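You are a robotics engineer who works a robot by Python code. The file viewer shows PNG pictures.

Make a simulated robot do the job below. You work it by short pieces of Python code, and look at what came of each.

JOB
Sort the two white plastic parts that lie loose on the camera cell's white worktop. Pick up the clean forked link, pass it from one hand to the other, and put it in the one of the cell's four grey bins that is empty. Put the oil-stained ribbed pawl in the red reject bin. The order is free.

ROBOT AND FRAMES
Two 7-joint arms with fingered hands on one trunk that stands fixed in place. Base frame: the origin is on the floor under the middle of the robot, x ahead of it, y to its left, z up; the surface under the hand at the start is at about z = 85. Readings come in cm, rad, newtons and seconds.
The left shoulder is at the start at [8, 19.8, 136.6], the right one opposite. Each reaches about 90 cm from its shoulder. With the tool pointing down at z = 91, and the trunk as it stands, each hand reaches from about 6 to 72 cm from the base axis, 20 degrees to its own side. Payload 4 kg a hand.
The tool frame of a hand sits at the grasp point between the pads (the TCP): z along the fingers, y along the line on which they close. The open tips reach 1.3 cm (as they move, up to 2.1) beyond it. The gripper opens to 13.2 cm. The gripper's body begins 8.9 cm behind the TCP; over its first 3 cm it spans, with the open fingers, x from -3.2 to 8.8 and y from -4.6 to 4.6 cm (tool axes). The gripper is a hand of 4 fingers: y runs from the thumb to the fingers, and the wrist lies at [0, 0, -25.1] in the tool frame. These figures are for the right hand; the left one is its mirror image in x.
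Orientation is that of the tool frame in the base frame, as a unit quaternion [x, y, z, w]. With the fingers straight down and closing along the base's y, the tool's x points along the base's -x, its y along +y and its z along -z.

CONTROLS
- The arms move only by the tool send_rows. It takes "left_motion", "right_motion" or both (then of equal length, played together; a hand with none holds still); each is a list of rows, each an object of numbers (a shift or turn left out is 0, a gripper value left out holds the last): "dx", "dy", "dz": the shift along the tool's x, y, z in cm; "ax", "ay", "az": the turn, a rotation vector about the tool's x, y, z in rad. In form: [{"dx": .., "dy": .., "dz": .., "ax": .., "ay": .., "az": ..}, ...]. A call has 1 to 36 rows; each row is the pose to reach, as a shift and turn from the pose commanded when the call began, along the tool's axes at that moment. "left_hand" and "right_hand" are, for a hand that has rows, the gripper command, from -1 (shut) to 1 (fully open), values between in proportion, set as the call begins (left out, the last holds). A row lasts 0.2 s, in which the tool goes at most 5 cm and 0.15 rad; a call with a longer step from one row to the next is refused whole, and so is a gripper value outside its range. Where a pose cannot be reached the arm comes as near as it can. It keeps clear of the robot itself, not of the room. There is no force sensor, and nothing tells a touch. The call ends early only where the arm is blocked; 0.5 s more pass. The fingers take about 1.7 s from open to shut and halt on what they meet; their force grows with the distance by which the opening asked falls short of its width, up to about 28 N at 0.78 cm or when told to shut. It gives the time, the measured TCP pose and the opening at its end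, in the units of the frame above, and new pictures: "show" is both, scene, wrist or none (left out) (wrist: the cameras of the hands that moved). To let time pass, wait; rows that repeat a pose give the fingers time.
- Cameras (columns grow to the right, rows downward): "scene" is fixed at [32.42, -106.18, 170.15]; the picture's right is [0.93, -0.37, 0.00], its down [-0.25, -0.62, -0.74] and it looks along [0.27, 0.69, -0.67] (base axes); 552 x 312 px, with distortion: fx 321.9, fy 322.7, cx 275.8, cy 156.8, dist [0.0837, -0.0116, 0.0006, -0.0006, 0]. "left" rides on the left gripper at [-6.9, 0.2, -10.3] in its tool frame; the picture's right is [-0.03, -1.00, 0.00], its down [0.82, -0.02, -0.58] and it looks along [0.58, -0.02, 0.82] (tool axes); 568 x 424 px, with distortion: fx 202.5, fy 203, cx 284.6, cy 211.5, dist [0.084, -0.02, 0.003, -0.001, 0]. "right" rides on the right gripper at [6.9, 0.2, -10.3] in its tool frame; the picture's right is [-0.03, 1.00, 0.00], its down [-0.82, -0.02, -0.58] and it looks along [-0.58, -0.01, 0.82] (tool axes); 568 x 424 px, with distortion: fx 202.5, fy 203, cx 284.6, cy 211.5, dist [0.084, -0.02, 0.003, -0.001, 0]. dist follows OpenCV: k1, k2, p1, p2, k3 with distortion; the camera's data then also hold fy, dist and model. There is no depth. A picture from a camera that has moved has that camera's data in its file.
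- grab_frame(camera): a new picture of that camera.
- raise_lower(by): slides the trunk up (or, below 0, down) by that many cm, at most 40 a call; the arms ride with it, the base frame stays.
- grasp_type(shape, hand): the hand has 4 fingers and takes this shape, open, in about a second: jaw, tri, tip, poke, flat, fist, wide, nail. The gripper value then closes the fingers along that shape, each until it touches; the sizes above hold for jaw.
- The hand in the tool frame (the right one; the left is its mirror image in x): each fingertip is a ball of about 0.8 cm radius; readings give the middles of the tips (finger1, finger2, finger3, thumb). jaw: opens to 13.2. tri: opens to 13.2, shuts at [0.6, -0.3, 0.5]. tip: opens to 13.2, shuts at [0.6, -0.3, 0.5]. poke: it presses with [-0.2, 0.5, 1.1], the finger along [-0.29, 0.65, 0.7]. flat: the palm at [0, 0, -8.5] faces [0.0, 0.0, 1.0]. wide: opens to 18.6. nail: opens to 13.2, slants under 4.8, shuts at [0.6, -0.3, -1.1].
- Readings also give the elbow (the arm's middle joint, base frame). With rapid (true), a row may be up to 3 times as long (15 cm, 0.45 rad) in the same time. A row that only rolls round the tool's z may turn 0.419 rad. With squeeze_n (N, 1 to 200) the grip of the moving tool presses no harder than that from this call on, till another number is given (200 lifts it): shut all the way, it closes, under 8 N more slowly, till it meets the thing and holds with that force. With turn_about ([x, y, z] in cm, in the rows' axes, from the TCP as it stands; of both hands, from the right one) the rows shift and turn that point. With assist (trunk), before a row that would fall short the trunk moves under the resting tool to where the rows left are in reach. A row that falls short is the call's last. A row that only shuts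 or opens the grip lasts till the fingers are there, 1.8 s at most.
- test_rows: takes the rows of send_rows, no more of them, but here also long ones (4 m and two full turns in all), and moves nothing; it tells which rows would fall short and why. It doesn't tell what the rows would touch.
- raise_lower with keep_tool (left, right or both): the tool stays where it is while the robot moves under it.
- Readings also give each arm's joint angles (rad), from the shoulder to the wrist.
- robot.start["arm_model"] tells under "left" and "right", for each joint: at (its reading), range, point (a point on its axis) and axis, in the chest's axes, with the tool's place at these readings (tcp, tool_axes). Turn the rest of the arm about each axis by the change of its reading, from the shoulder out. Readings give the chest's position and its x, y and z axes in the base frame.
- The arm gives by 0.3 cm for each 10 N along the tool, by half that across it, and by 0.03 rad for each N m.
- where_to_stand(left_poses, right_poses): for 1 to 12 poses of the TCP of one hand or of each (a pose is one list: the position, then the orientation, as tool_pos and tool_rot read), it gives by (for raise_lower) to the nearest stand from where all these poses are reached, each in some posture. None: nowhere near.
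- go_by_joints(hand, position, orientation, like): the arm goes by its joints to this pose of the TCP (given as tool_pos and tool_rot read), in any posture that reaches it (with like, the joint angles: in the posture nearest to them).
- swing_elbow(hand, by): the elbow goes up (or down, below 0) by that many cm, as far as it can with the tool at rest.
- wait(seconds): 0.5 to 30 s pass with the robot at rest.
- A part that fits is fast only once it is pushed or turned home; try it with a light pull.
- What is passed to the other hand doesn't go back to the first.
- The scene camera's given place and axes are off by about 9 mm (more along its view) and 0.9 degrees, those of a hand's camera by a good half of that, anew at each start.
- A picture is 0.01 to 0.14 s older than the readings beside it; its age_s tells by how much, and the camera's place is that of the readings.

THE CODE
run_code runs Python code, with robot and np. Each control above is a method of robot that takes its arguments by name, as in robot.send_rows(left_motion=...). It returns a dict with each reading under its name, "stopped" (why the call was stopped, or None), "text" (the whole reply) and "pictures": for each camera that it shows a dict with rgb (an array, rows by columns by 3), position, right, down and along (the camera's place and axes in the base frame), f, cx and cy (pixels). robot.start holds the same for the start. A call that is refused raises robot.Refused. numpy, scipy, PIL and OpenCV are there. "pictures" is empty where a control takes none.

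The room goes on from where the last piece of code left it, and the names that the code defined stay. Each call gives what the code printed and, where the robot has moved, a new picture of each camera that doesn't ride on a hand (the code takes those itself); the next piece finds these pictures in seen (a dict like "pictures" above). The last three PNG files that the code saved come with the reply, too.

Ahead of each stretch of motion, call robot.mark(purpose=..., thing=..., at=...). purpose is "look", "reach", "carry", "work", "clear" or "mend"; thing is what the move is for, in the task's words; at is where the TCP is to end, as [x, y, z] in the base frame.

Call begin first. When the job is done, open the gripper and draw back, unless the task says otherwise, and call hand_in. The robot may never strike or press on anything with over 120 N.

Request:
begin()

```text
The code runs in /workdir/runs/start0.
time: 0.0
left_tool_pos: [52.89, -1.39, 117.57]
left_tool_rot: [0.0, 1.0, 0.001, -0.001]
left_finger_gap: 13.19
left_shape: jaw
left_fingertips: [[-1.84, 7.46, 0.46], [1.78, 7.4, 0.49], [1.8, -7.34, 0.46], [-1.86, -7.4, 0.59]]
left_joint angles: [-0.436, 0.428, 1.578, 0.054, 1.862, 2.845, -2.416]
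left_elbow: [26.8, 10.94, 131.6]
right_tool_pos: [27.67, -78.47, 110.04]
right_tool_rot: [0.0, 1.0, 0.0, 0.0]
right_finger_gap: 13.18
right_shape: jaw
right_fingertips: [[1.79, 7.4, 0.45], [-1.84, 7.41, 0.49], [-1.85, -7.39, 0.44], [1.8, -7.37, 0.49]]
right_joint angles: [1.251, 1.227, -0.15, 0.925, 2.026, 2.663, -0.796]
right_elbow: [17.86, -50.78, 126.17]
trunk travel left (down, up): [-77.5, 6.5]
chest position: [0.35, -0.45, 136.6]
chest axes: [[1.0, 0.0, -0.0021], [0.0, 1.0, 0.0026], [0.0021, -0.0026, 1.0]]
at 0 s; pictures: scene
```

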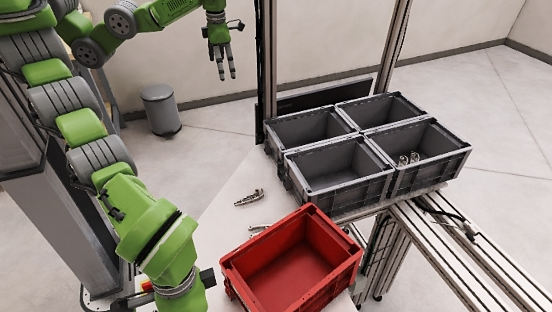

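```python
import numpy as np, cv2
from PIL import Image
print(robot.start.keys())
print(robot.start['text'])
print(robot.start['arm_model'])
P={}
for c in ['scene','left','right']:
    r=robot.grab_frame(camera=c)
    p=r['pictures'][c]; P[c]=p
    print(c,{k:v for k,v in p.items() if k!='rgb'})
    im=Image.fromarray(p['rgb']); s=3 if c=='scene' else 2
    im.resize((im.width*s,im.height*s),Image.LANCZOS).save(c+'.png')
```

```text
dict_keys(['stopped', 'text', 'time', 'left_tool_pos', 'left_tool_rot', 'left_finger_gap', 'left_shape', 'left_fingertips', 'left_joint angles', 'left_elbow', 'right_tool_pos', 'right_tool_rot', 'right_finger_gap', 'right_shape', 'right_fingertips', 'right_joint angles', 'right_elbow', 'trunk travel left (down, up)', 'chest position', 'chest axes', 'pictures', 'arm_model'])
time: 0.0
left_tool_pos: [52.89, -1.39, 117.57]
left_tool_rot: [0.0, 1.0, 0.001, -0.001]
left_finger_gap: 13.19
left_shape: jaw
left_fingertips: [[-1.84, 7.46, 0.46], [1.78, 7.4, 0.49], [1.8, -7.34, 0.46], [-1.86, -7.4, 0.59]]
left_joint angles: [-0.436, 0.428, 1.578, 0.054, 1.862, 2.845, -2.416]
left_elbow: [26.8, 10.94, 131.6]
right_tool_pos: [27.67, -78.47, 110.04]
right_tool_rot: [0.0, 1.0, 0.0, 0.0]
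right_finger_gap: 13.18
right_shape: jaw
right_fingertips: [[1.79, 7.4, 0.45], [-1.84, 7.41, 0.49], [-1.85, -7.39, 0.44], [1.8, -7.37, 0.49]]
right_joint angles: [1.251, 1.227, -0.15, 0.925, 2.026, 2.663, -0.796]
right_elbow: [17.86, -50.78, 126.17]
trunk travel left (down, up): [-77.5, 6.5]
chest position: [0.35, -0.45, 136.6]
chest axes: [[1.0, 0.0, -0.0021], [0.0, 1.0, 0.0026], [0.0021, -0.0026, 1.0]]
{'left': {'at': [-0.43616, 0.42743, 1.57725, 0.05376, 1.86157, 2.84558, -2.41501], 'range': [[-1.8675, 1.8675], [-1.15192, 2.16421], [-0.45379, 1.65806], [0.03491, 2.56563], [-2.86234, 2.86234], [-2.86234, 2.86234], [-3.00197, 3.00197]], 'point': [[7.69, 20.14, 9.98], [7.71, 20.11, -0.02], [14.05, 17.13, -15.28], [26.47, 11.36, -4.91], [35.81, 7.0, -3.49], [52.4, -0.71, 6.29], [52.43, -0.74, -0.71]], 'axis': [[-0.0021, 0.0026, 1.0], [-0.4225, -0.9064, 0.0015], [-0.4225, -0.9064, 0.0015], [-0.4225, -0.9064, 0.0015], [-0.7997, 0.372, -0.4713], [-0.6489, 0.5773, 0.4956], [-0.0033, 0.0043, 1.0]], 'slides': [False, False, False, False, False, False, False], 'tcp': [52.49, -0.82, -18.84], 'tool_axes': [[-1.0, -0.0001, -0.0033], [-0.0001, 1.0, -0.0043], [0.0033, -0.0043, -1.0]]}, 'right': {'at': [1.25123, 1.22627, -0.15045, 0.92537, 2.0258, 2.66267, -0.79657], 'range': [[-1.8675, 1.8675], [-1.15192, 2.16421], [-0.45379, 1.65806], [0.03491, 2.56563], [-2.86234, 2.86234], [-2.86234, 2.86234], [-3.00197, 3.00197]], 'point': [[7.69, -19.37, 10.09], [7.71, -19.39, 0.08], [12.69, -34.42, -5.54], [17.88, -50.08, -10.3], [21.14, -59.93, -9.47], [27.05, -77.81, -0.75], [27.07, -77.84, -7.75]], 'axis': [[0.0021, -0.0026, -1.0], [-0.9493, -0.3142, -0.0012], [-0.9493, -0.3142, -0.0012], [-0.9493, -0.3142, -0.0012], [0.2847, -0.8617, 0.4201], [0.6071, -0.6213, -0.4953], [0.0035, -0.0044, -1.0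]], 'slides': [False, False, False, False, False, False, False], 'tcp': [27.13, -77.92, -25.88], 'tool_axes': [[-1.0, 0.0, -0.0035], [0.0, 1.0, -0.0044], [0.0035, -0.0044, -1.0]]}}
scene {'position': array([  32.42, -106.18,  170.15]), 'right': array([ 0.9306, -0.3661,  0.    ]), 'down': array([-0.2455, -0.624 , -0.7419]), 'along': array([ 0.2716,  0.6904, -0.6705]), 'f': 321.9, 'cx': 275.8, 'cy': 156.8, 'fy': 322.7, 'dist': array([ 0.0837, -0.0116,  0.0006, -0.0006,  0.    ]), 'model': 'radial', 'age_s': 0.108}
left {'position': array([ 59.89,  -1.17, 127.81]), 'right': array([ 2.420e-02, -9.997e-01,  2.000e-04]), 'down': array([-0.8154, -0.0195,  0.5786]), 'along': array([-0.5784, -0.0141, -0.8157]), 'f': 202.5, 'cx': 284.6, 'cy': 211.5, 'fy': 203.0, 'dist': array([ 0.084, -0.02 ,  0.003, -0.001,  0.   ]), 'model': 'radial', 'age_s': 0.09}
right {'position': array([ 20.79, -78.3 , 120.5 ]), 'right': array([0.0254, 0.9997, 0.0016]), 'down': array([ 0.8164, -0.0216,  0.5772]), 'along': array([ 0.577 , -0.0133, -0.8167]), 'f': 202.5, 'cx': 284.6, 'cy': 211.5, 'fy': 203.0, 'dist': array([ 0.084, -0.02 ,  0.003, -0.001,  0.   ]), 'model': 'radial', 'age_s': 0.112}
at 0 s; pictures: scene.png, left.png, right.png
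```

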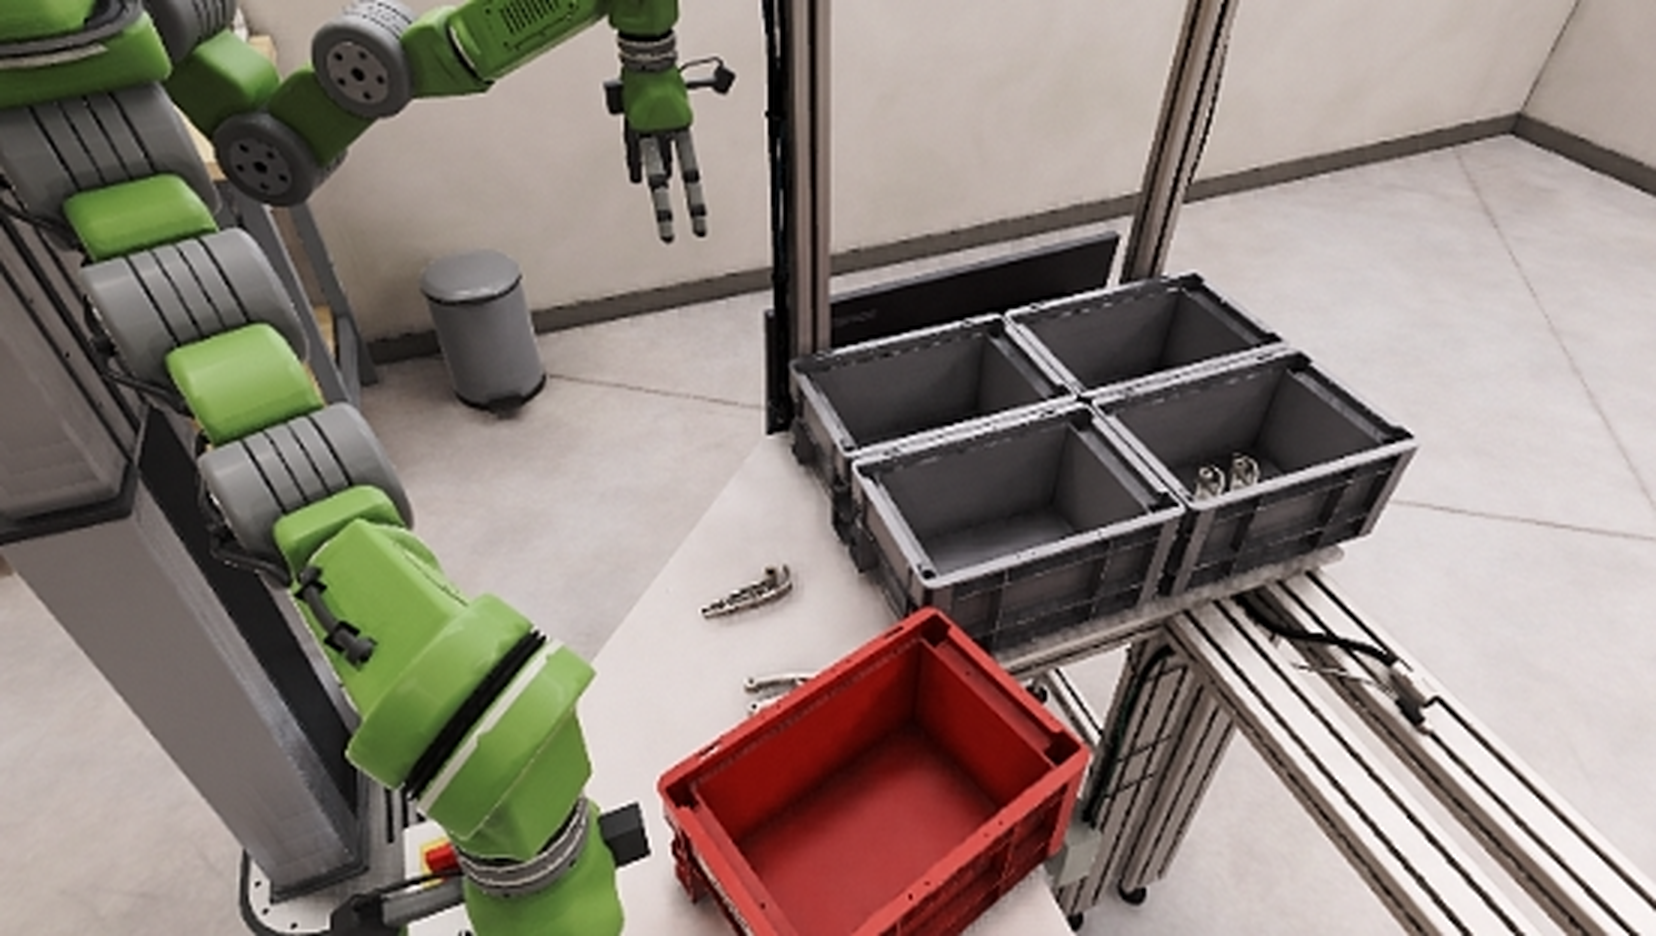

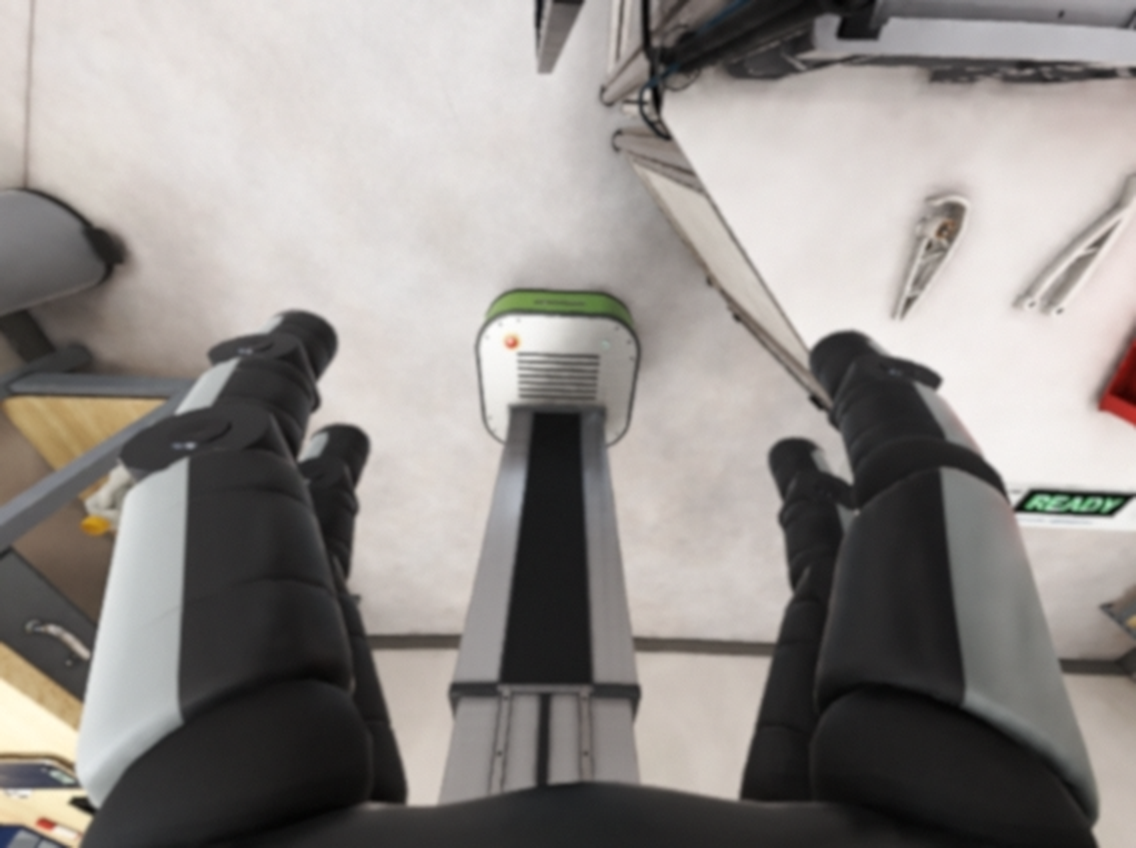

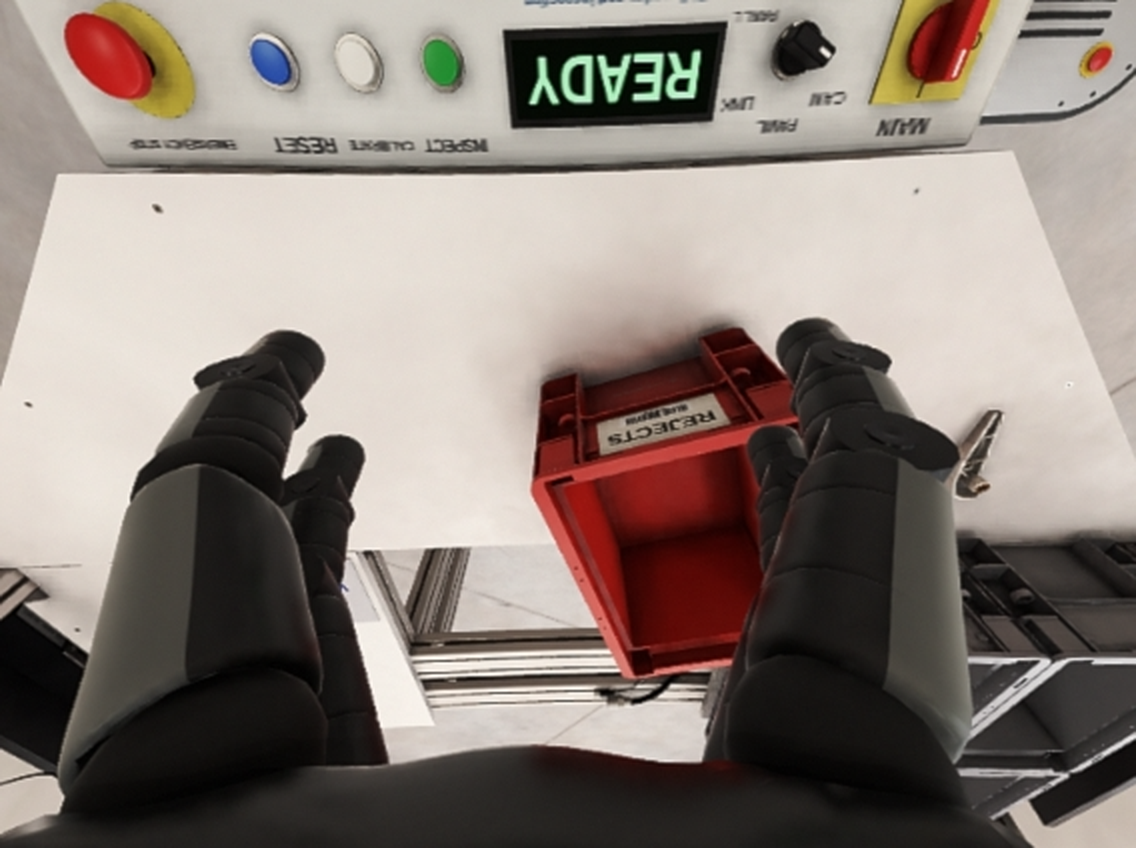

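```python
from scipy.spatial.transform import Rotation as Rot
def Kd(p): return np.array([[p['f'],0,p['cx']],[0,p['fy'],p['cy']],[0,0,1]]), np.array(p['dist'],float)
def Rm(p): return np.array([p['right'],p['down'],p['along']],float)
def ray(p,u,v):
    K,d=Kd(p)
    n=cv2.undistortPointsIter(np.array([[[u,v]]],float),K,d,None,None,(3,100,1e-9))[0,0]
    r=Rm(p).T@np.array([n[0],n[1],1]); return np.array(p['position'],float), r/np.linalg.norm(r)
def onz(p,u,v,z):
    o,r=ray(p,u,v); return o+r*(z-o[2])/r[2]
def proj(p,X):
    K,d=Kd(p); X=np.atleast_2d(np.array(X,float))
    c=(X-np.array(p['position']))@Rm(p).T
    return cv2.projectPoints(c,np.zeros(3),np.zeros(3),K,d)[0][:,0]
def tri(*obs):
    A=np.zeros((3,3));b=np.zeros(3);rs=[]
    for p,u,v in obs:
        o,r=ray(p,u,v);M=np.eye(3)-np.outer(r,r);A+=M;b+=M@o;rs.append((o,M))
    X=np.linalg.solve(A,b); return X,[round(float(np.linalg.norm(M@(X-o))),2) for o,M in rs]
def crop(p,x0,y0,x1,y1,s,name,grid=10,gamma=1):
    a=p['rgb'][y0:y1,x0:x1]
    if gamma!=1: a=(255*(a/255.)**gamma).astype(np.uint8)
    a=cv2.resize(a,None,fx=s,fy=s,interpolation=cv2.INTER_CUBIC)
    a=np.ascontiguousarray(a)
    for x in range((x0+grid-1)//grid*grid,x1,grid):
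        X=int((x-x0+.5)*s); cv2.line(a,(X,0),(X,8),(0,0,255),1); cv2.putText(a,str(x),(X-12,20),0,.4,(0,0,255),1)
    for y in range((y0+grid-1)//grid*grid,y1,grid):
        Y=int((y-y0+.5)*s); cv2.line(a,(0,Y),(8,Y),(0,0,255),1); cv2.putText(a,str(y),(10,Y+4),0,.4,(0,0,255),1)
    Image.fromarray(a).save(name); return a
def ortho(p,x0,x1,y0,y1,z,s,name=None,gamma=1,step=5):
    # image up = +x, image left = +y
    xs=np.arange(x1,x0,-1/s); ys=np.arange(y1,y0,-1/s)
    X,Y=np.meshgrid(xs,ys,indexing='ij')
    W=np.stack([X,Y,np.full_like(X,z)],-1).reshape(-1,3)
    c=(W-np.array(p['position']))@Rm(p).T
    xn=c[:,0]/c[:,2];yn=c[:,1]/c[:,2];k1,k2,p1,p2,k3=p['dist'];r2=xn**2+yn**2
    f=1+k1*r2+k2*r2**2
    u=p['f']*(xn*f+2*p1*xn*yn+p2*(r2+2*xn**2))+p['cx'];v=p['fy']*(yn*f+p1*(r2+2*yn**2)+2*p2*xn*yn)+p['cy']
    bad=(c[:,2]<=0)|(r2>4.2);u[bad]=-10
    a=cv2.remap(p['rgb'],u.reshape(X.shape).astype(np.float32),v.reshape(X.shape).astype(np.float32),cv2.INTER_CUBIC)
    if gamma!=1: a=(255*(a/255.)**gamma).astype(np.uint8)
    a=np.ascontiguousarray(a)
    for x in range(int(np.ceil(x0/step)*step),int(x1)+1,step):
        for y in range(int(np.ceil(y0/step)*step),int(y1)+1,step):
            cv2.drawMarker(a,(int(round((y1-y)*s)),int(round((x1-x)*s))),(0,120,255),0,5,1)
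        cv2.putText(a,str(x),(2,int((x1-x)*s)+4),0,.4,(0,0,255),1)
    for y in range(int(np.ceil(y0/step)*step),int(y1)+1,step):
        cv2.putText(a,str(y),(int((y1-y)*s)-12,12),0,.4,(0,0,255),1)
    if name: Image.fromarray(a).save(name)
    return a
crop(P['scene'],220,170,300,250,12,'a.png')
crop(P['left'],430,70,568,180,8,'b.png')
crop(P['scene'],255,80,480,230,6,'c.png',gamma=.6)
```

```text
at 0 s; pictures: a.png, b.png, c.png
```

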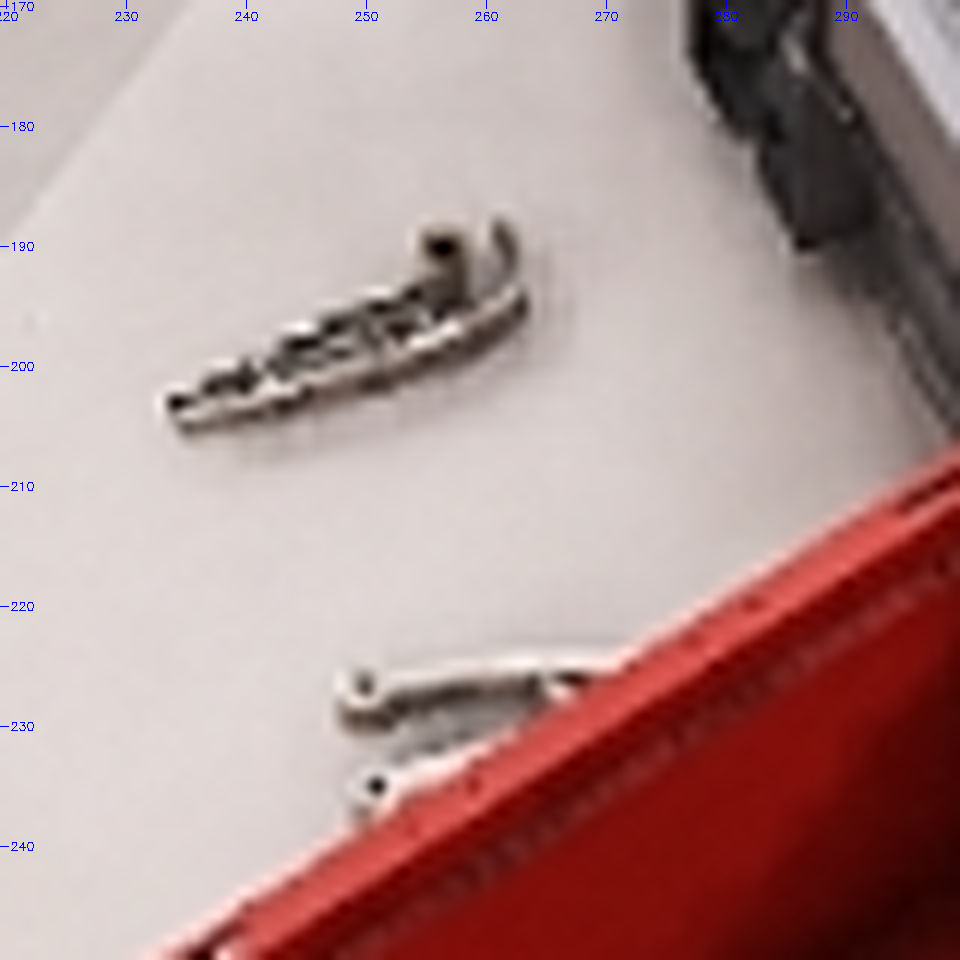

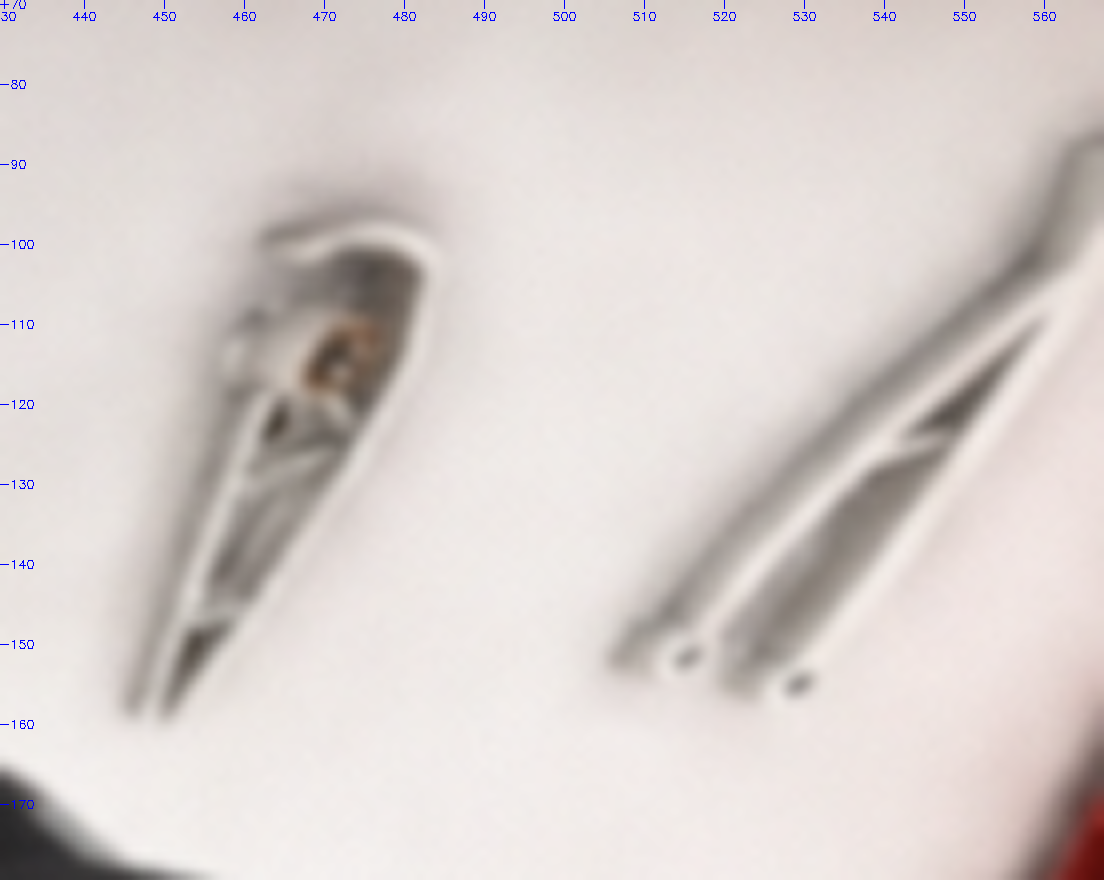

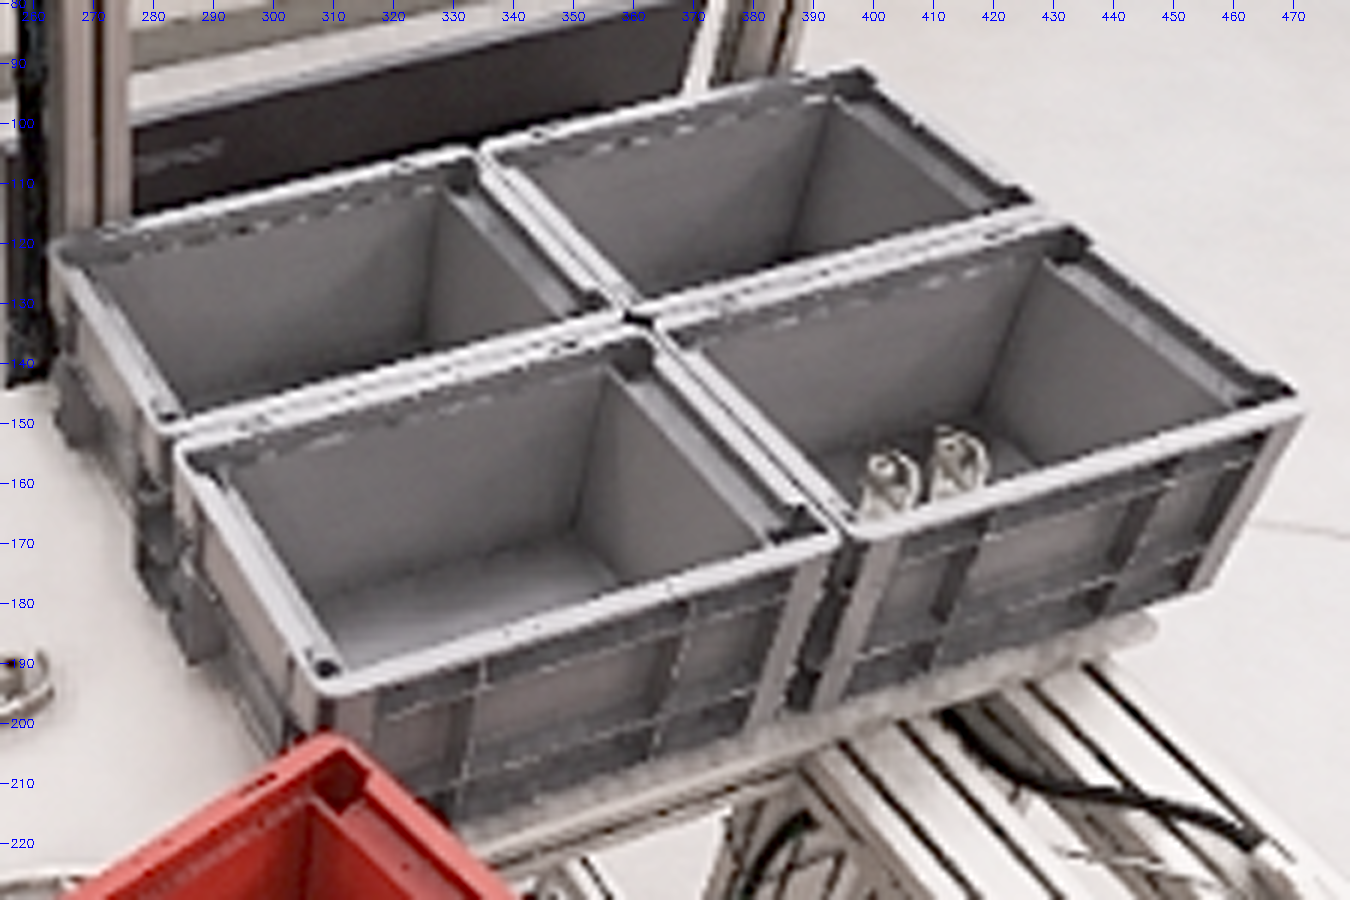

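```python
S,L,R_=P['scene'],P['left'],P['right']
print('link hole1',tri((S,249.8,226.5),(L,515.3,151.6)))
print('link hole2',tri((S,250.8,234.8),(L,529.3,155)))
print('pawl boss',tri((S,256.3,190),(L,472,114)))
print('pawl tip',tri((S,234,203.3),(L,450,159)))
for n,(u,v) in dict(b00=(309,194),b01=(284,154),b02=(263,121),b10=(394,169),b11=(361,132),b12=(334,104),b20=(471,147),b22=(398,91)).items():
    print(n,[onz(S,u,v,z).round(1) for z in (97,100,102)])
crop(R_,440,180,540,290,8,'a.png')
a=ortho(L,15,80,-70,0,85,12,'b.png')
a=ortho(S,15,130,-90,20,85,8,'c.png')
```

```text
link hole1 (array([ 46.54175913, -46.91204721,  86.34296587]), [0.44, 0.44])
link hole2 (array([ 45.90005358, -49.92635248,  86.37342816]), [0.43, 0.43])
pawl boss (array([ 53.2268074 , -34.2246958 ,  87.35771795]), [0.28, 0.28])
pawl tip (array([ 44.6806114, -35.7872603,  85.9171498]), [0.33, 0.33])
b00 [array([ 65.2, -50. ,  97. ]), array([ 63.9, -52.3, 100. ]), array([ 63. , -53.8, 102. ])]
b01 [array([ 65.2, -30.6,  97. ]), array([ 63.8, -33.7, 100. ]), array([ 62.9, -35.7, 102. ])]
b02 [array([65. , -9.9, 97. ]), array([ 63.6, -13.9, 100. ]), array([ 62.8, -16.5, 102. ])]
b10 [array([ 95.3, -50.2,  97. ]), array([ 92.8, -52.5, 100. ]), array([ 91. , -54.1, 102. ])]
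b11 [array([ 96.2, -29.7,  97. ]), array([ 93.6, -32.8, 100. ]), array([ 91.9, -34.9, 102. ])]
b12 [array([96.2, -9.5, 97. ]), array([ 93.6, -13.5, 100. ]), array([ 91.8, -16.1, 102. ])]
b20 [array([125.9, -50.6,  97. ]), array([122.1, -52.9, 100. ]), array([119.5, -54.4, 102. ])]
b22 [array([126.4, -10.9,  97. ]), array([122.5, -14.8, 100. ]), array([120. , -17.4, 102. ])]
at 0 s; pictures: a.png, b.png, c.png
```

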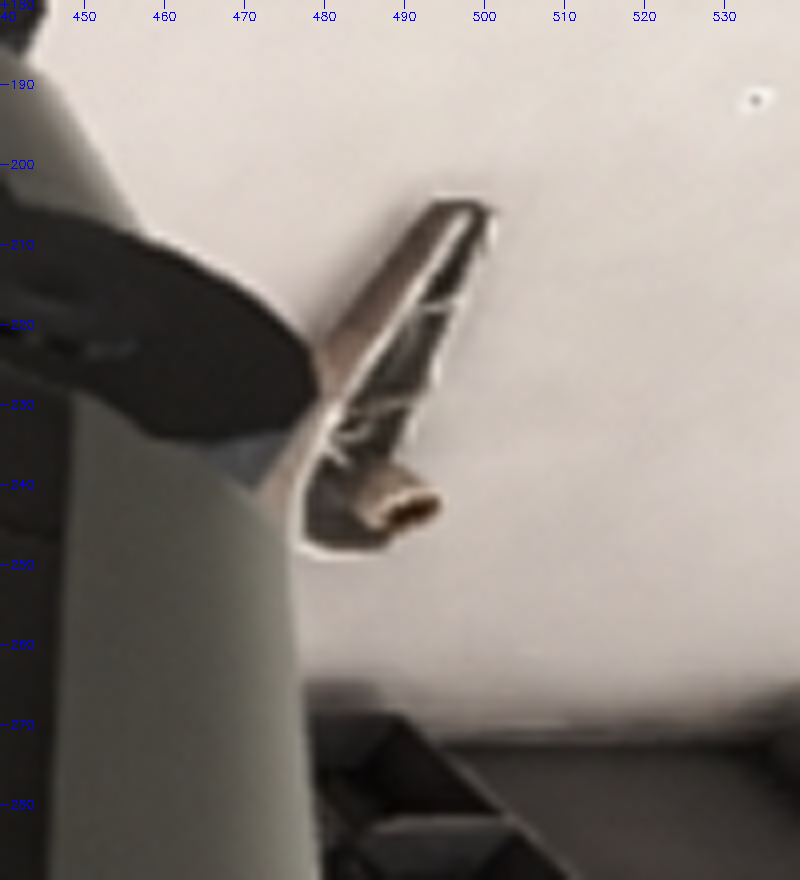

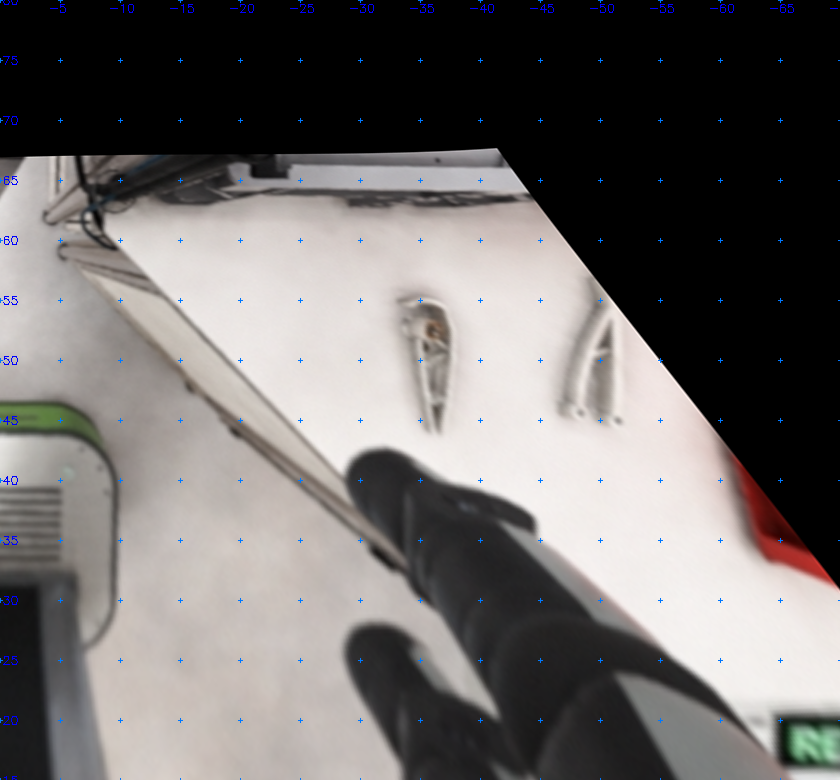

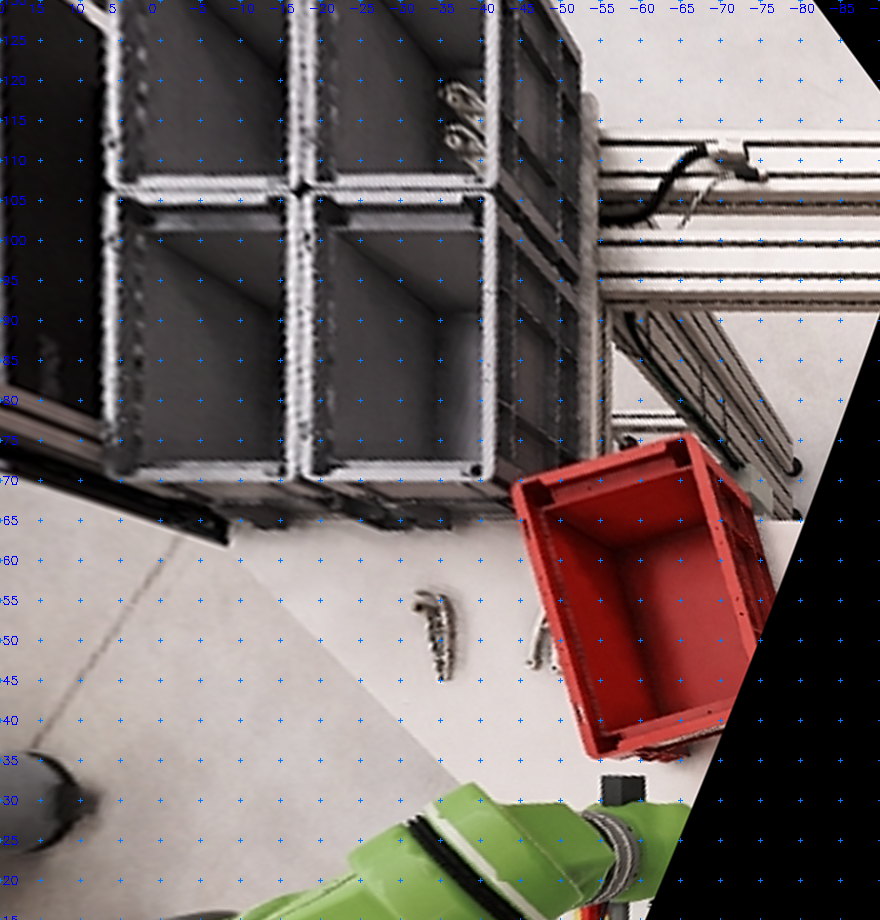

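```python
crop(S,210,190,380,312,7,'a.png')
a=ortho(S,15,130,-90,0,99.7,8,'b.png')
a=ortho(R_,5,100,-100,-10,99.7,9,'c.png',gamma=.7)
for n,(u,v) in dict(r0=(309.5,202),r1=(219,261),r2=(364,251)).items():
    print(n,[onz(S,u,v,z).round(1) for z in (99.7,)])
```

```text
r0 [array([ 62.9, -54.8,  99.7])]
r1 [array([ 34.8, -63.1,  99.7])]
r2 [array([ 68.5, -73.4,  99.7])]
at 0 s; pictures: a.png, b.png, c.png
```

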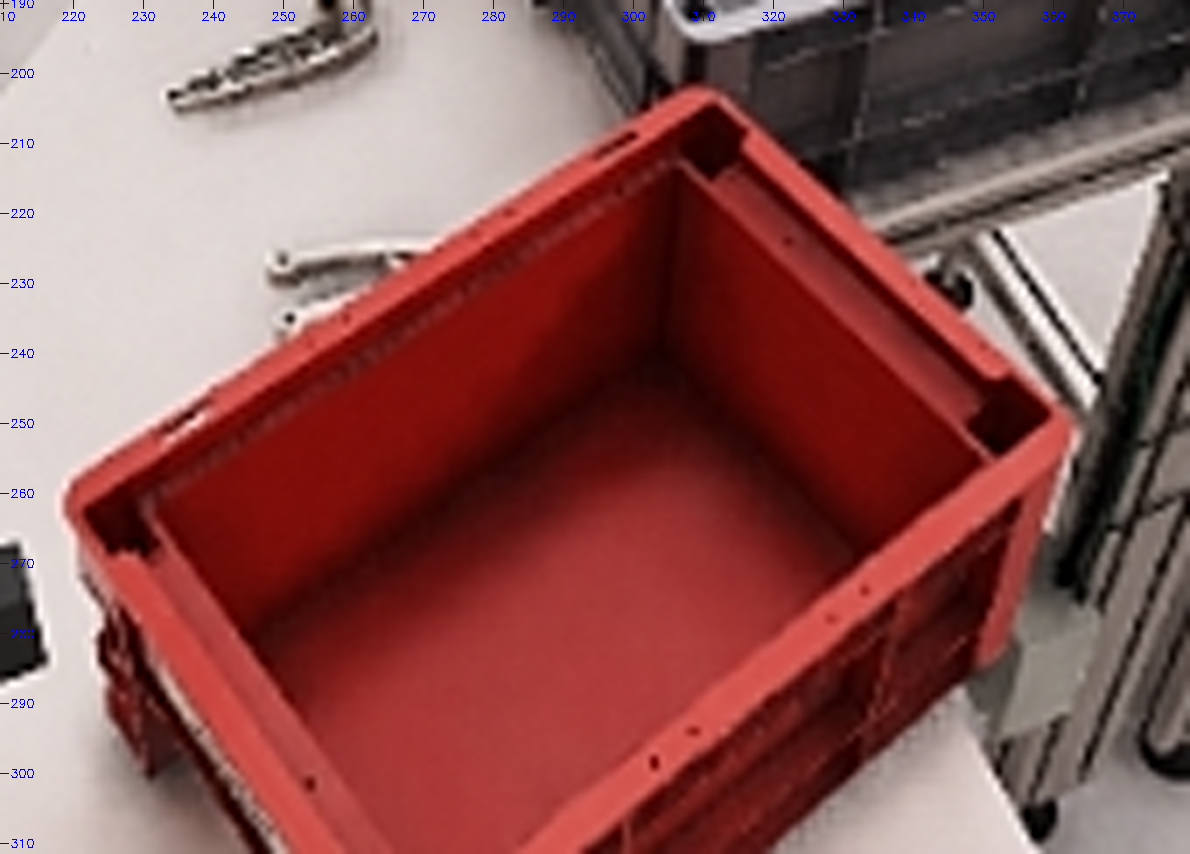

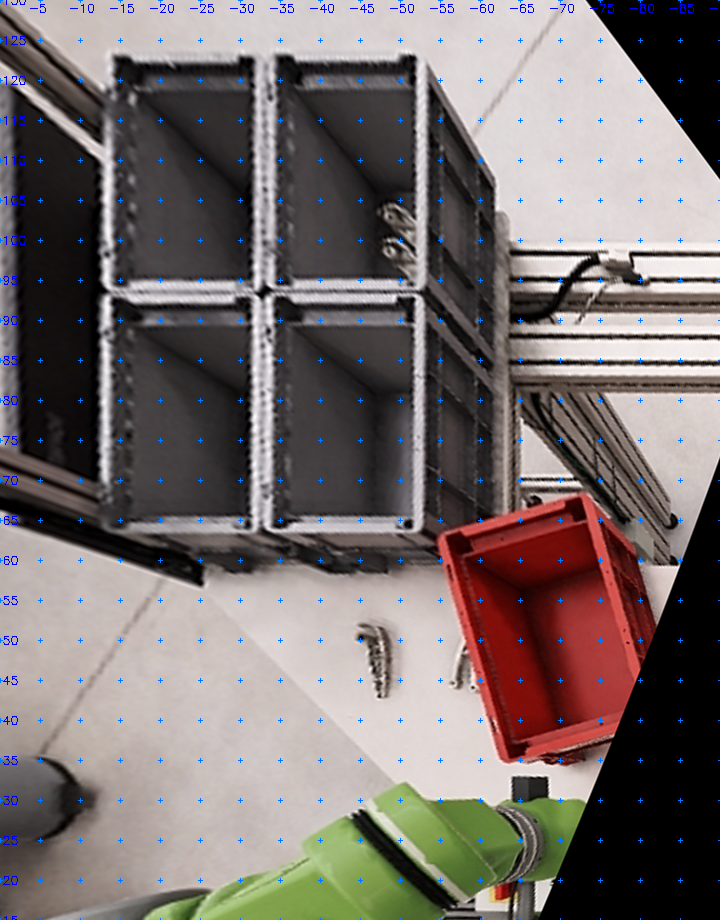

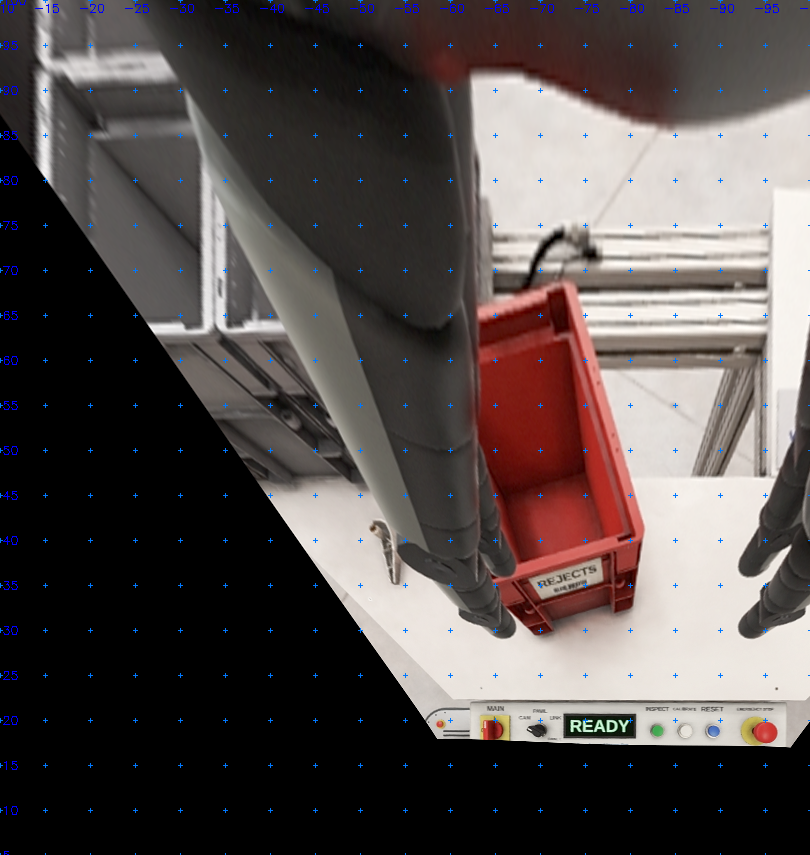

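```python
from scipy.spatial.transform import Slerp
from scipy.interpolate import CubicSpline, PchipInterpolator
from scipy.optimize import least_squares
ST=dict(robot.start)
def upd(r):
    for k,v in r.items():
        if k not in('pictures','text'): ST[k]=v
    return r
def pose(h): return np.array(ST[h+'_tool_pos'],float), Rot.from_quat(ST[h+'_tool_rot'])
DOWN=Rot.from_quat([0,1,0,0])
def ori(yaw=0,tilt=0,roll=0):
    # yaw about base z (deg); tilt: fingers lean toward the yawed +x; roll about tool z
    return Rot.from_euler('z',yaw,degrees=True)*Rot.from_euler('y',-tilt,degrees=True)*DOWN*Rot.from_euler('z',roll,degrees=True)
def path(h,wps,v=4.2,w=0.125,n=None,start=None,ease=2.0):
    p0,R0=start or pose(h)
    ps=np.array([p0]+[np.array(p,float) for p,_ in wps]); Rs=[R0]
    for _,R in wps: Rs.append(R if R is not None else Rs[-1])
    d=[max(np.linalg.norm(ps[i+1]-ps[i])/v,(Rs[i].inv()*Rs[i+1]).magnitude()/w,1e-3) for i in range(len(wps))]
    t=np.r_[0,np.cumsum(d)]
    f=PchipInterpolator(t,ps) if len(wps)>1 else (lambda s: ps[0]+np.outer(s/t[-1],ps[1]-ps[0]))
    sl=Slerp(t,Rot.concatenate(Rs))
    tt=np.linspace(0,t[-1],400);pp=f(tt);RR=sl(tt)
    c=np.r_[0,np.cumsum(np.maximum(np.linalg.norm(np.diff(pp,axis=0),axis=1)/v,(RR[:-1].inv()*RR[1:]).magnitude()/w)+1e-9)]
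    N=n or int(np.ceil(c[-1]+ease))
    k=np.arange(N)+.5; sp=np.minimum(1,np.minimum(k,N-k)/max(min(ease,N/2),.5)); s=np.cumsum(sp)/sp.sum()*c[-1]
    ts=np.clip(np.interp(s,c,tt),0,t[-1])
    return [(p,R) for p,R in zip(f(ts),sl(ts))]
def rows(h,pl,start=None):
    p0,R0=start or pose(h); out=[]
    for p,R in pl:
        d=R0.inv().apply(p-p0); a=(R0.inv()*R).as_rotvec()
        out.append(dict(zip(('dx','dy','dz','ax','ay','az'),[round(float(x),4) for x in (*d,*a)])))
    return out
def gv(gap): return float(np.clip(gap/13.2*2-1,-1,1))
def brief(r):
    for k in ('time','stopped','left_tool_pos','left_tool_rot','left_finger_gap','left_fingertips','left_joint angles','left_elbow','right_tool_pos','right_tool_rot','right_finger_gap','right_fingertips','right_joint angles','right_elbow','chest position'):
        if k in r: print(k,r[k])
def save(p,name,s=2,gamma=1):
    a=p['rgb']
    if gamma!=1: a=(255*(a/255.)**gamma).astype(np.uint8)
    im=Image.fromarray(a); im.resize((im.width*s,im.height*s),Image.LANCZOS).save(name)
AM=robot.start['arm_model']
def fk(h,q,chest=None):
    m=AM[h]; chest=np.array(chest if chest is not None else ST['chest position'],float)
    R=np.eye(3);t=np.zeros(3);pts=[]
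    for i in range(7):
        a=np.array(m['axis'][i]);a=a/np.linalg.norm(a);p=np.array(m['point'][i])
        pts.append(R@p+t)
        Ri=Rot.from_rotvec(a*(q[i]-m['at'][i])).as_matrix()
        t=t+R@(p-Ri@p);R=R@Ri
    C=np.array(ST['chest axes']).T
    return chest+C@(R@np.array(m['tcp'])+t), Rot.from_matrix(C@R@np.array(m['tool_axes']).T), chest+np.array(pts)@C.T
def ik(h,p,Rt,q0,chest=None):
    rg=np.array(AM[h]['range']);q0=np.clip(np.array(q0,float),rg[:,0]+.021,rg[:,1]-.021)
    def f(q):
        a,b,_=fk(h,q,chest); return np.r_[a-p,25*(b*Rt.inv()).as_rotvec(),.05*(q-q0)]
    s=least_squares(f,q0,bounds=(rg[:,0]+.02,rg[:,1]-.02)); return s.x,np.linalg.norm(s.fun[:6])
for h in('left','right'):
    a,b,pts=fk(h,ST[h+'_joint angles']);print(a,b.as_quat(),pts.round(1))
pl=path('right',[((50,-36,117),ori(3))])
print(len(pl));print(robot.test_rows(right_motion=rows('right',pl))['text'])
# post
for u,v in [(257,143),(259,100),(257,0),(270,115),(270,0)]:
    print((u,v),[onz(S,u,v,z).round(1) for z in (85,100,130)])
```

```text
[ 52.82343376  -1.22021874 117.7144964 ] [ 6.10611121e-04  9.99998165e-01 -1.16297203e-03  1.39439398e-03] [[  8.1  19.7 146.6]
 [  8.1  19.7 136.6]
 [ 14.4  16.7 121.3]
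 [ 26.8  10.9 131.7]
 [ 36.1   6.6 133.1]
 [ 52.7  -1.2 142.8]
 [ 52.8  -1.2 135.8]]
[ 27.45563784 -78.31313821 110.51516264] [ 2.10465005e-04  9.99998794e-01 -1.15551297e-03  1.01625941e-03] [[  8.1 -19.8 146.6]
 [  8.1 -19.8 136.6]
 [ 13.  -34.9 131. ]
 [ 18.2 -50.5 126.2]
 [ 21.5 -60.4 127. ]
 [ 27.4 -78.3 135.6]
 [ 27.4 -78.3 128.6]]
14
right hand would fall short: row 9, 10, 11, 12, 13, 14 (row 9: joint 3, 6 at its end (1 is at the shoulder); short by 4.0 cm and 0.0 rad; no clear posture reaches the last pose from here; it does with the tool turned by [0.035, -0.524, 0.0] rad about the base axes; with assist the robot looks for a place from which the rows are in reach)
right fingertips at the last pose, as now bent (base frame): [[47.6, -28.5, 116.7], [51.2, -28.3, 116.7], [52.0, -43.1, 116.7], [48.4, -43.3, 116.7]]
(257, 143) [array([62.8, -7.7, 85. ]), array([ 57.4, -25.1, 100. ]), array([ 46.7, -59.8, 130. ])]
(259, 100) [array([74.4, 22.9, 85. ]), array([ 67. ,   0.2, 100. ]), array([ 52.2, -45.3, 130. ])]
(257, 0) [array([122.7, 165.5,  85. ]), array([106.8, 117.6, 100. ]), array([ 75. ,  21.9, 130. ])]
(270, 115) [array([74.9,  9.1, 85. ]), array([ 67.4, -11.2, 100. ]), array([ 52.5, -51.8, 130. ])]
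(270, 0) [array([132.7, 161.6,  85. ]), array([115. , 114.5, 100. ]), array([ 79.7,  20.1, 130. ])]
at 0 s; pictures: scene
```

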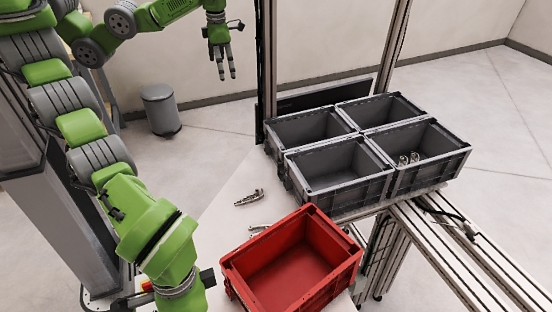

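```python
def camp(h,p,R): return np.array(p)+R.apply([6.9 if h=='right' else -6.9,.2,-10.3])
for p,t in [((55,-36,116),15),((56,-36,118),20),((57,-36,120),20),((58,-36,122),25),((54,-36,113),10),((50.5,-35.4,105),0),((50.5,-35.4,108),0)]:
    R=ori(3,t); pl=path('right',[(p,R)])
    c=camp('right',p,R)
    print(p,t,len(pl),'cam',c.round(1),'floor from x',round(c[0]+(66.7-c[0])*(c[2]-86.5)/(c[2]-99.7),1))
    print('   ',robot.test_rows(right_motion=rows('right',pl))['text'].split('\n')[0][:200])
print(onz(S,402,157,87.8),onz(S,413,153,87.8))
```

```text
(55, -36, 116) 15 15 cam [ 45.7 -36.3 124.2] floor from x 78.0
    every row is in reach
(56, -36, 118) 20 15 cam [ 46.  -36.3 125.3] floor from x 77.4
    every row is in reach
(57, -36, 120) 20 15 cam [ 47.  -36.3 127.3] floor from x 76.1
    every row is in reach
(58, -36, 122) 25 15 cam [ 47.4 -36.4 128.4] floor from x 75.6
    every row is in reach
(54, -36, 113) 10 14 cam [ 45.4 -36.2 121.9] floor from x 79.3
    every row is in reach
(50.5, -35.4, 105) 0 14 cam [ 43.6 -35.6 115.3] floor from x 86.2
    every row is in reach
(50.5, -35.4, 108) 0 14 cam [ 43.6 -35.6 118.3] floor from x 83.1
    every row is in reach
[110.01158965 -38.89063675  87.8       ] [115.2627245 -38.5164175  87.8      ]
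at 0 s; pictures: scene
```

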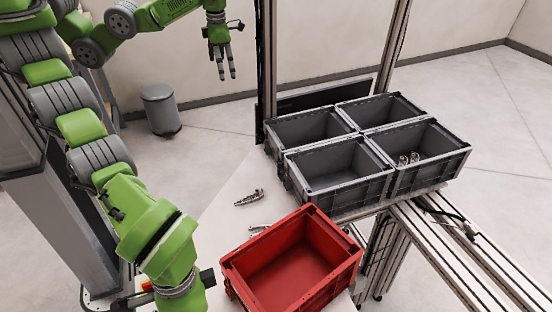

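```python
robot.mark(purpose='reach',thing='oil-stained ribbed pawl',at=[50.5,-35.4,86.6])
pl=path('right',[((56,-36,118),ori(3,20))])
r=upd(robot.send_rows(right_motion=rows('right',pl),show='wrist'));brief(r)
R1=r['pictures']['right'];save(R1,'a.png',2,.8)
ortho(R1,35,70,-65,-25,86,22,'b.png')
ortho(R1,60,125,-60,-5,86,14,'c.png',gamma=.6)
```

```text
time 4.4
stopped None
left_tool_pos [52.9, -1.38, 117.58]
left_tool_rot [0.0, 1.0, 0.001, -0.001]
left_finger_gap 13.19
left_fingertips [[-1.84, 7.46, 0.46], [1.78, 7.4, 0.49], [1.8, -7.34, 0.46], [-1.86, -7.4, 0.59]]
left_joint angles [-0.442, 0.356, 1.539, 0.154, 1.89, 2.812, -2.381]
left_elbow [26.32, 10.85, 131.84]
right_tool_pos [55.77, -35.79, 118.32]
right_tool_rot [-0.027, 0.984, 0.003, 0.174]
right_finger_gap 13.18
right_fingertips [[1.79, 7.4, 0.45], [-1.84, 7.41, 0.49], [-1.85, -7.39, 0.44], [1.8, -7.37, 0.49]]
right_joint angles [0.398, 0.065, 1.318, 0.995, 2.051, 2.822, -0.04]
right_elbow [24.71, -26.74, 122.34]
chest position [0.34, -0.16, 138.95]
at 4 s; pictures: scene, a.png, b.png, c.png
```

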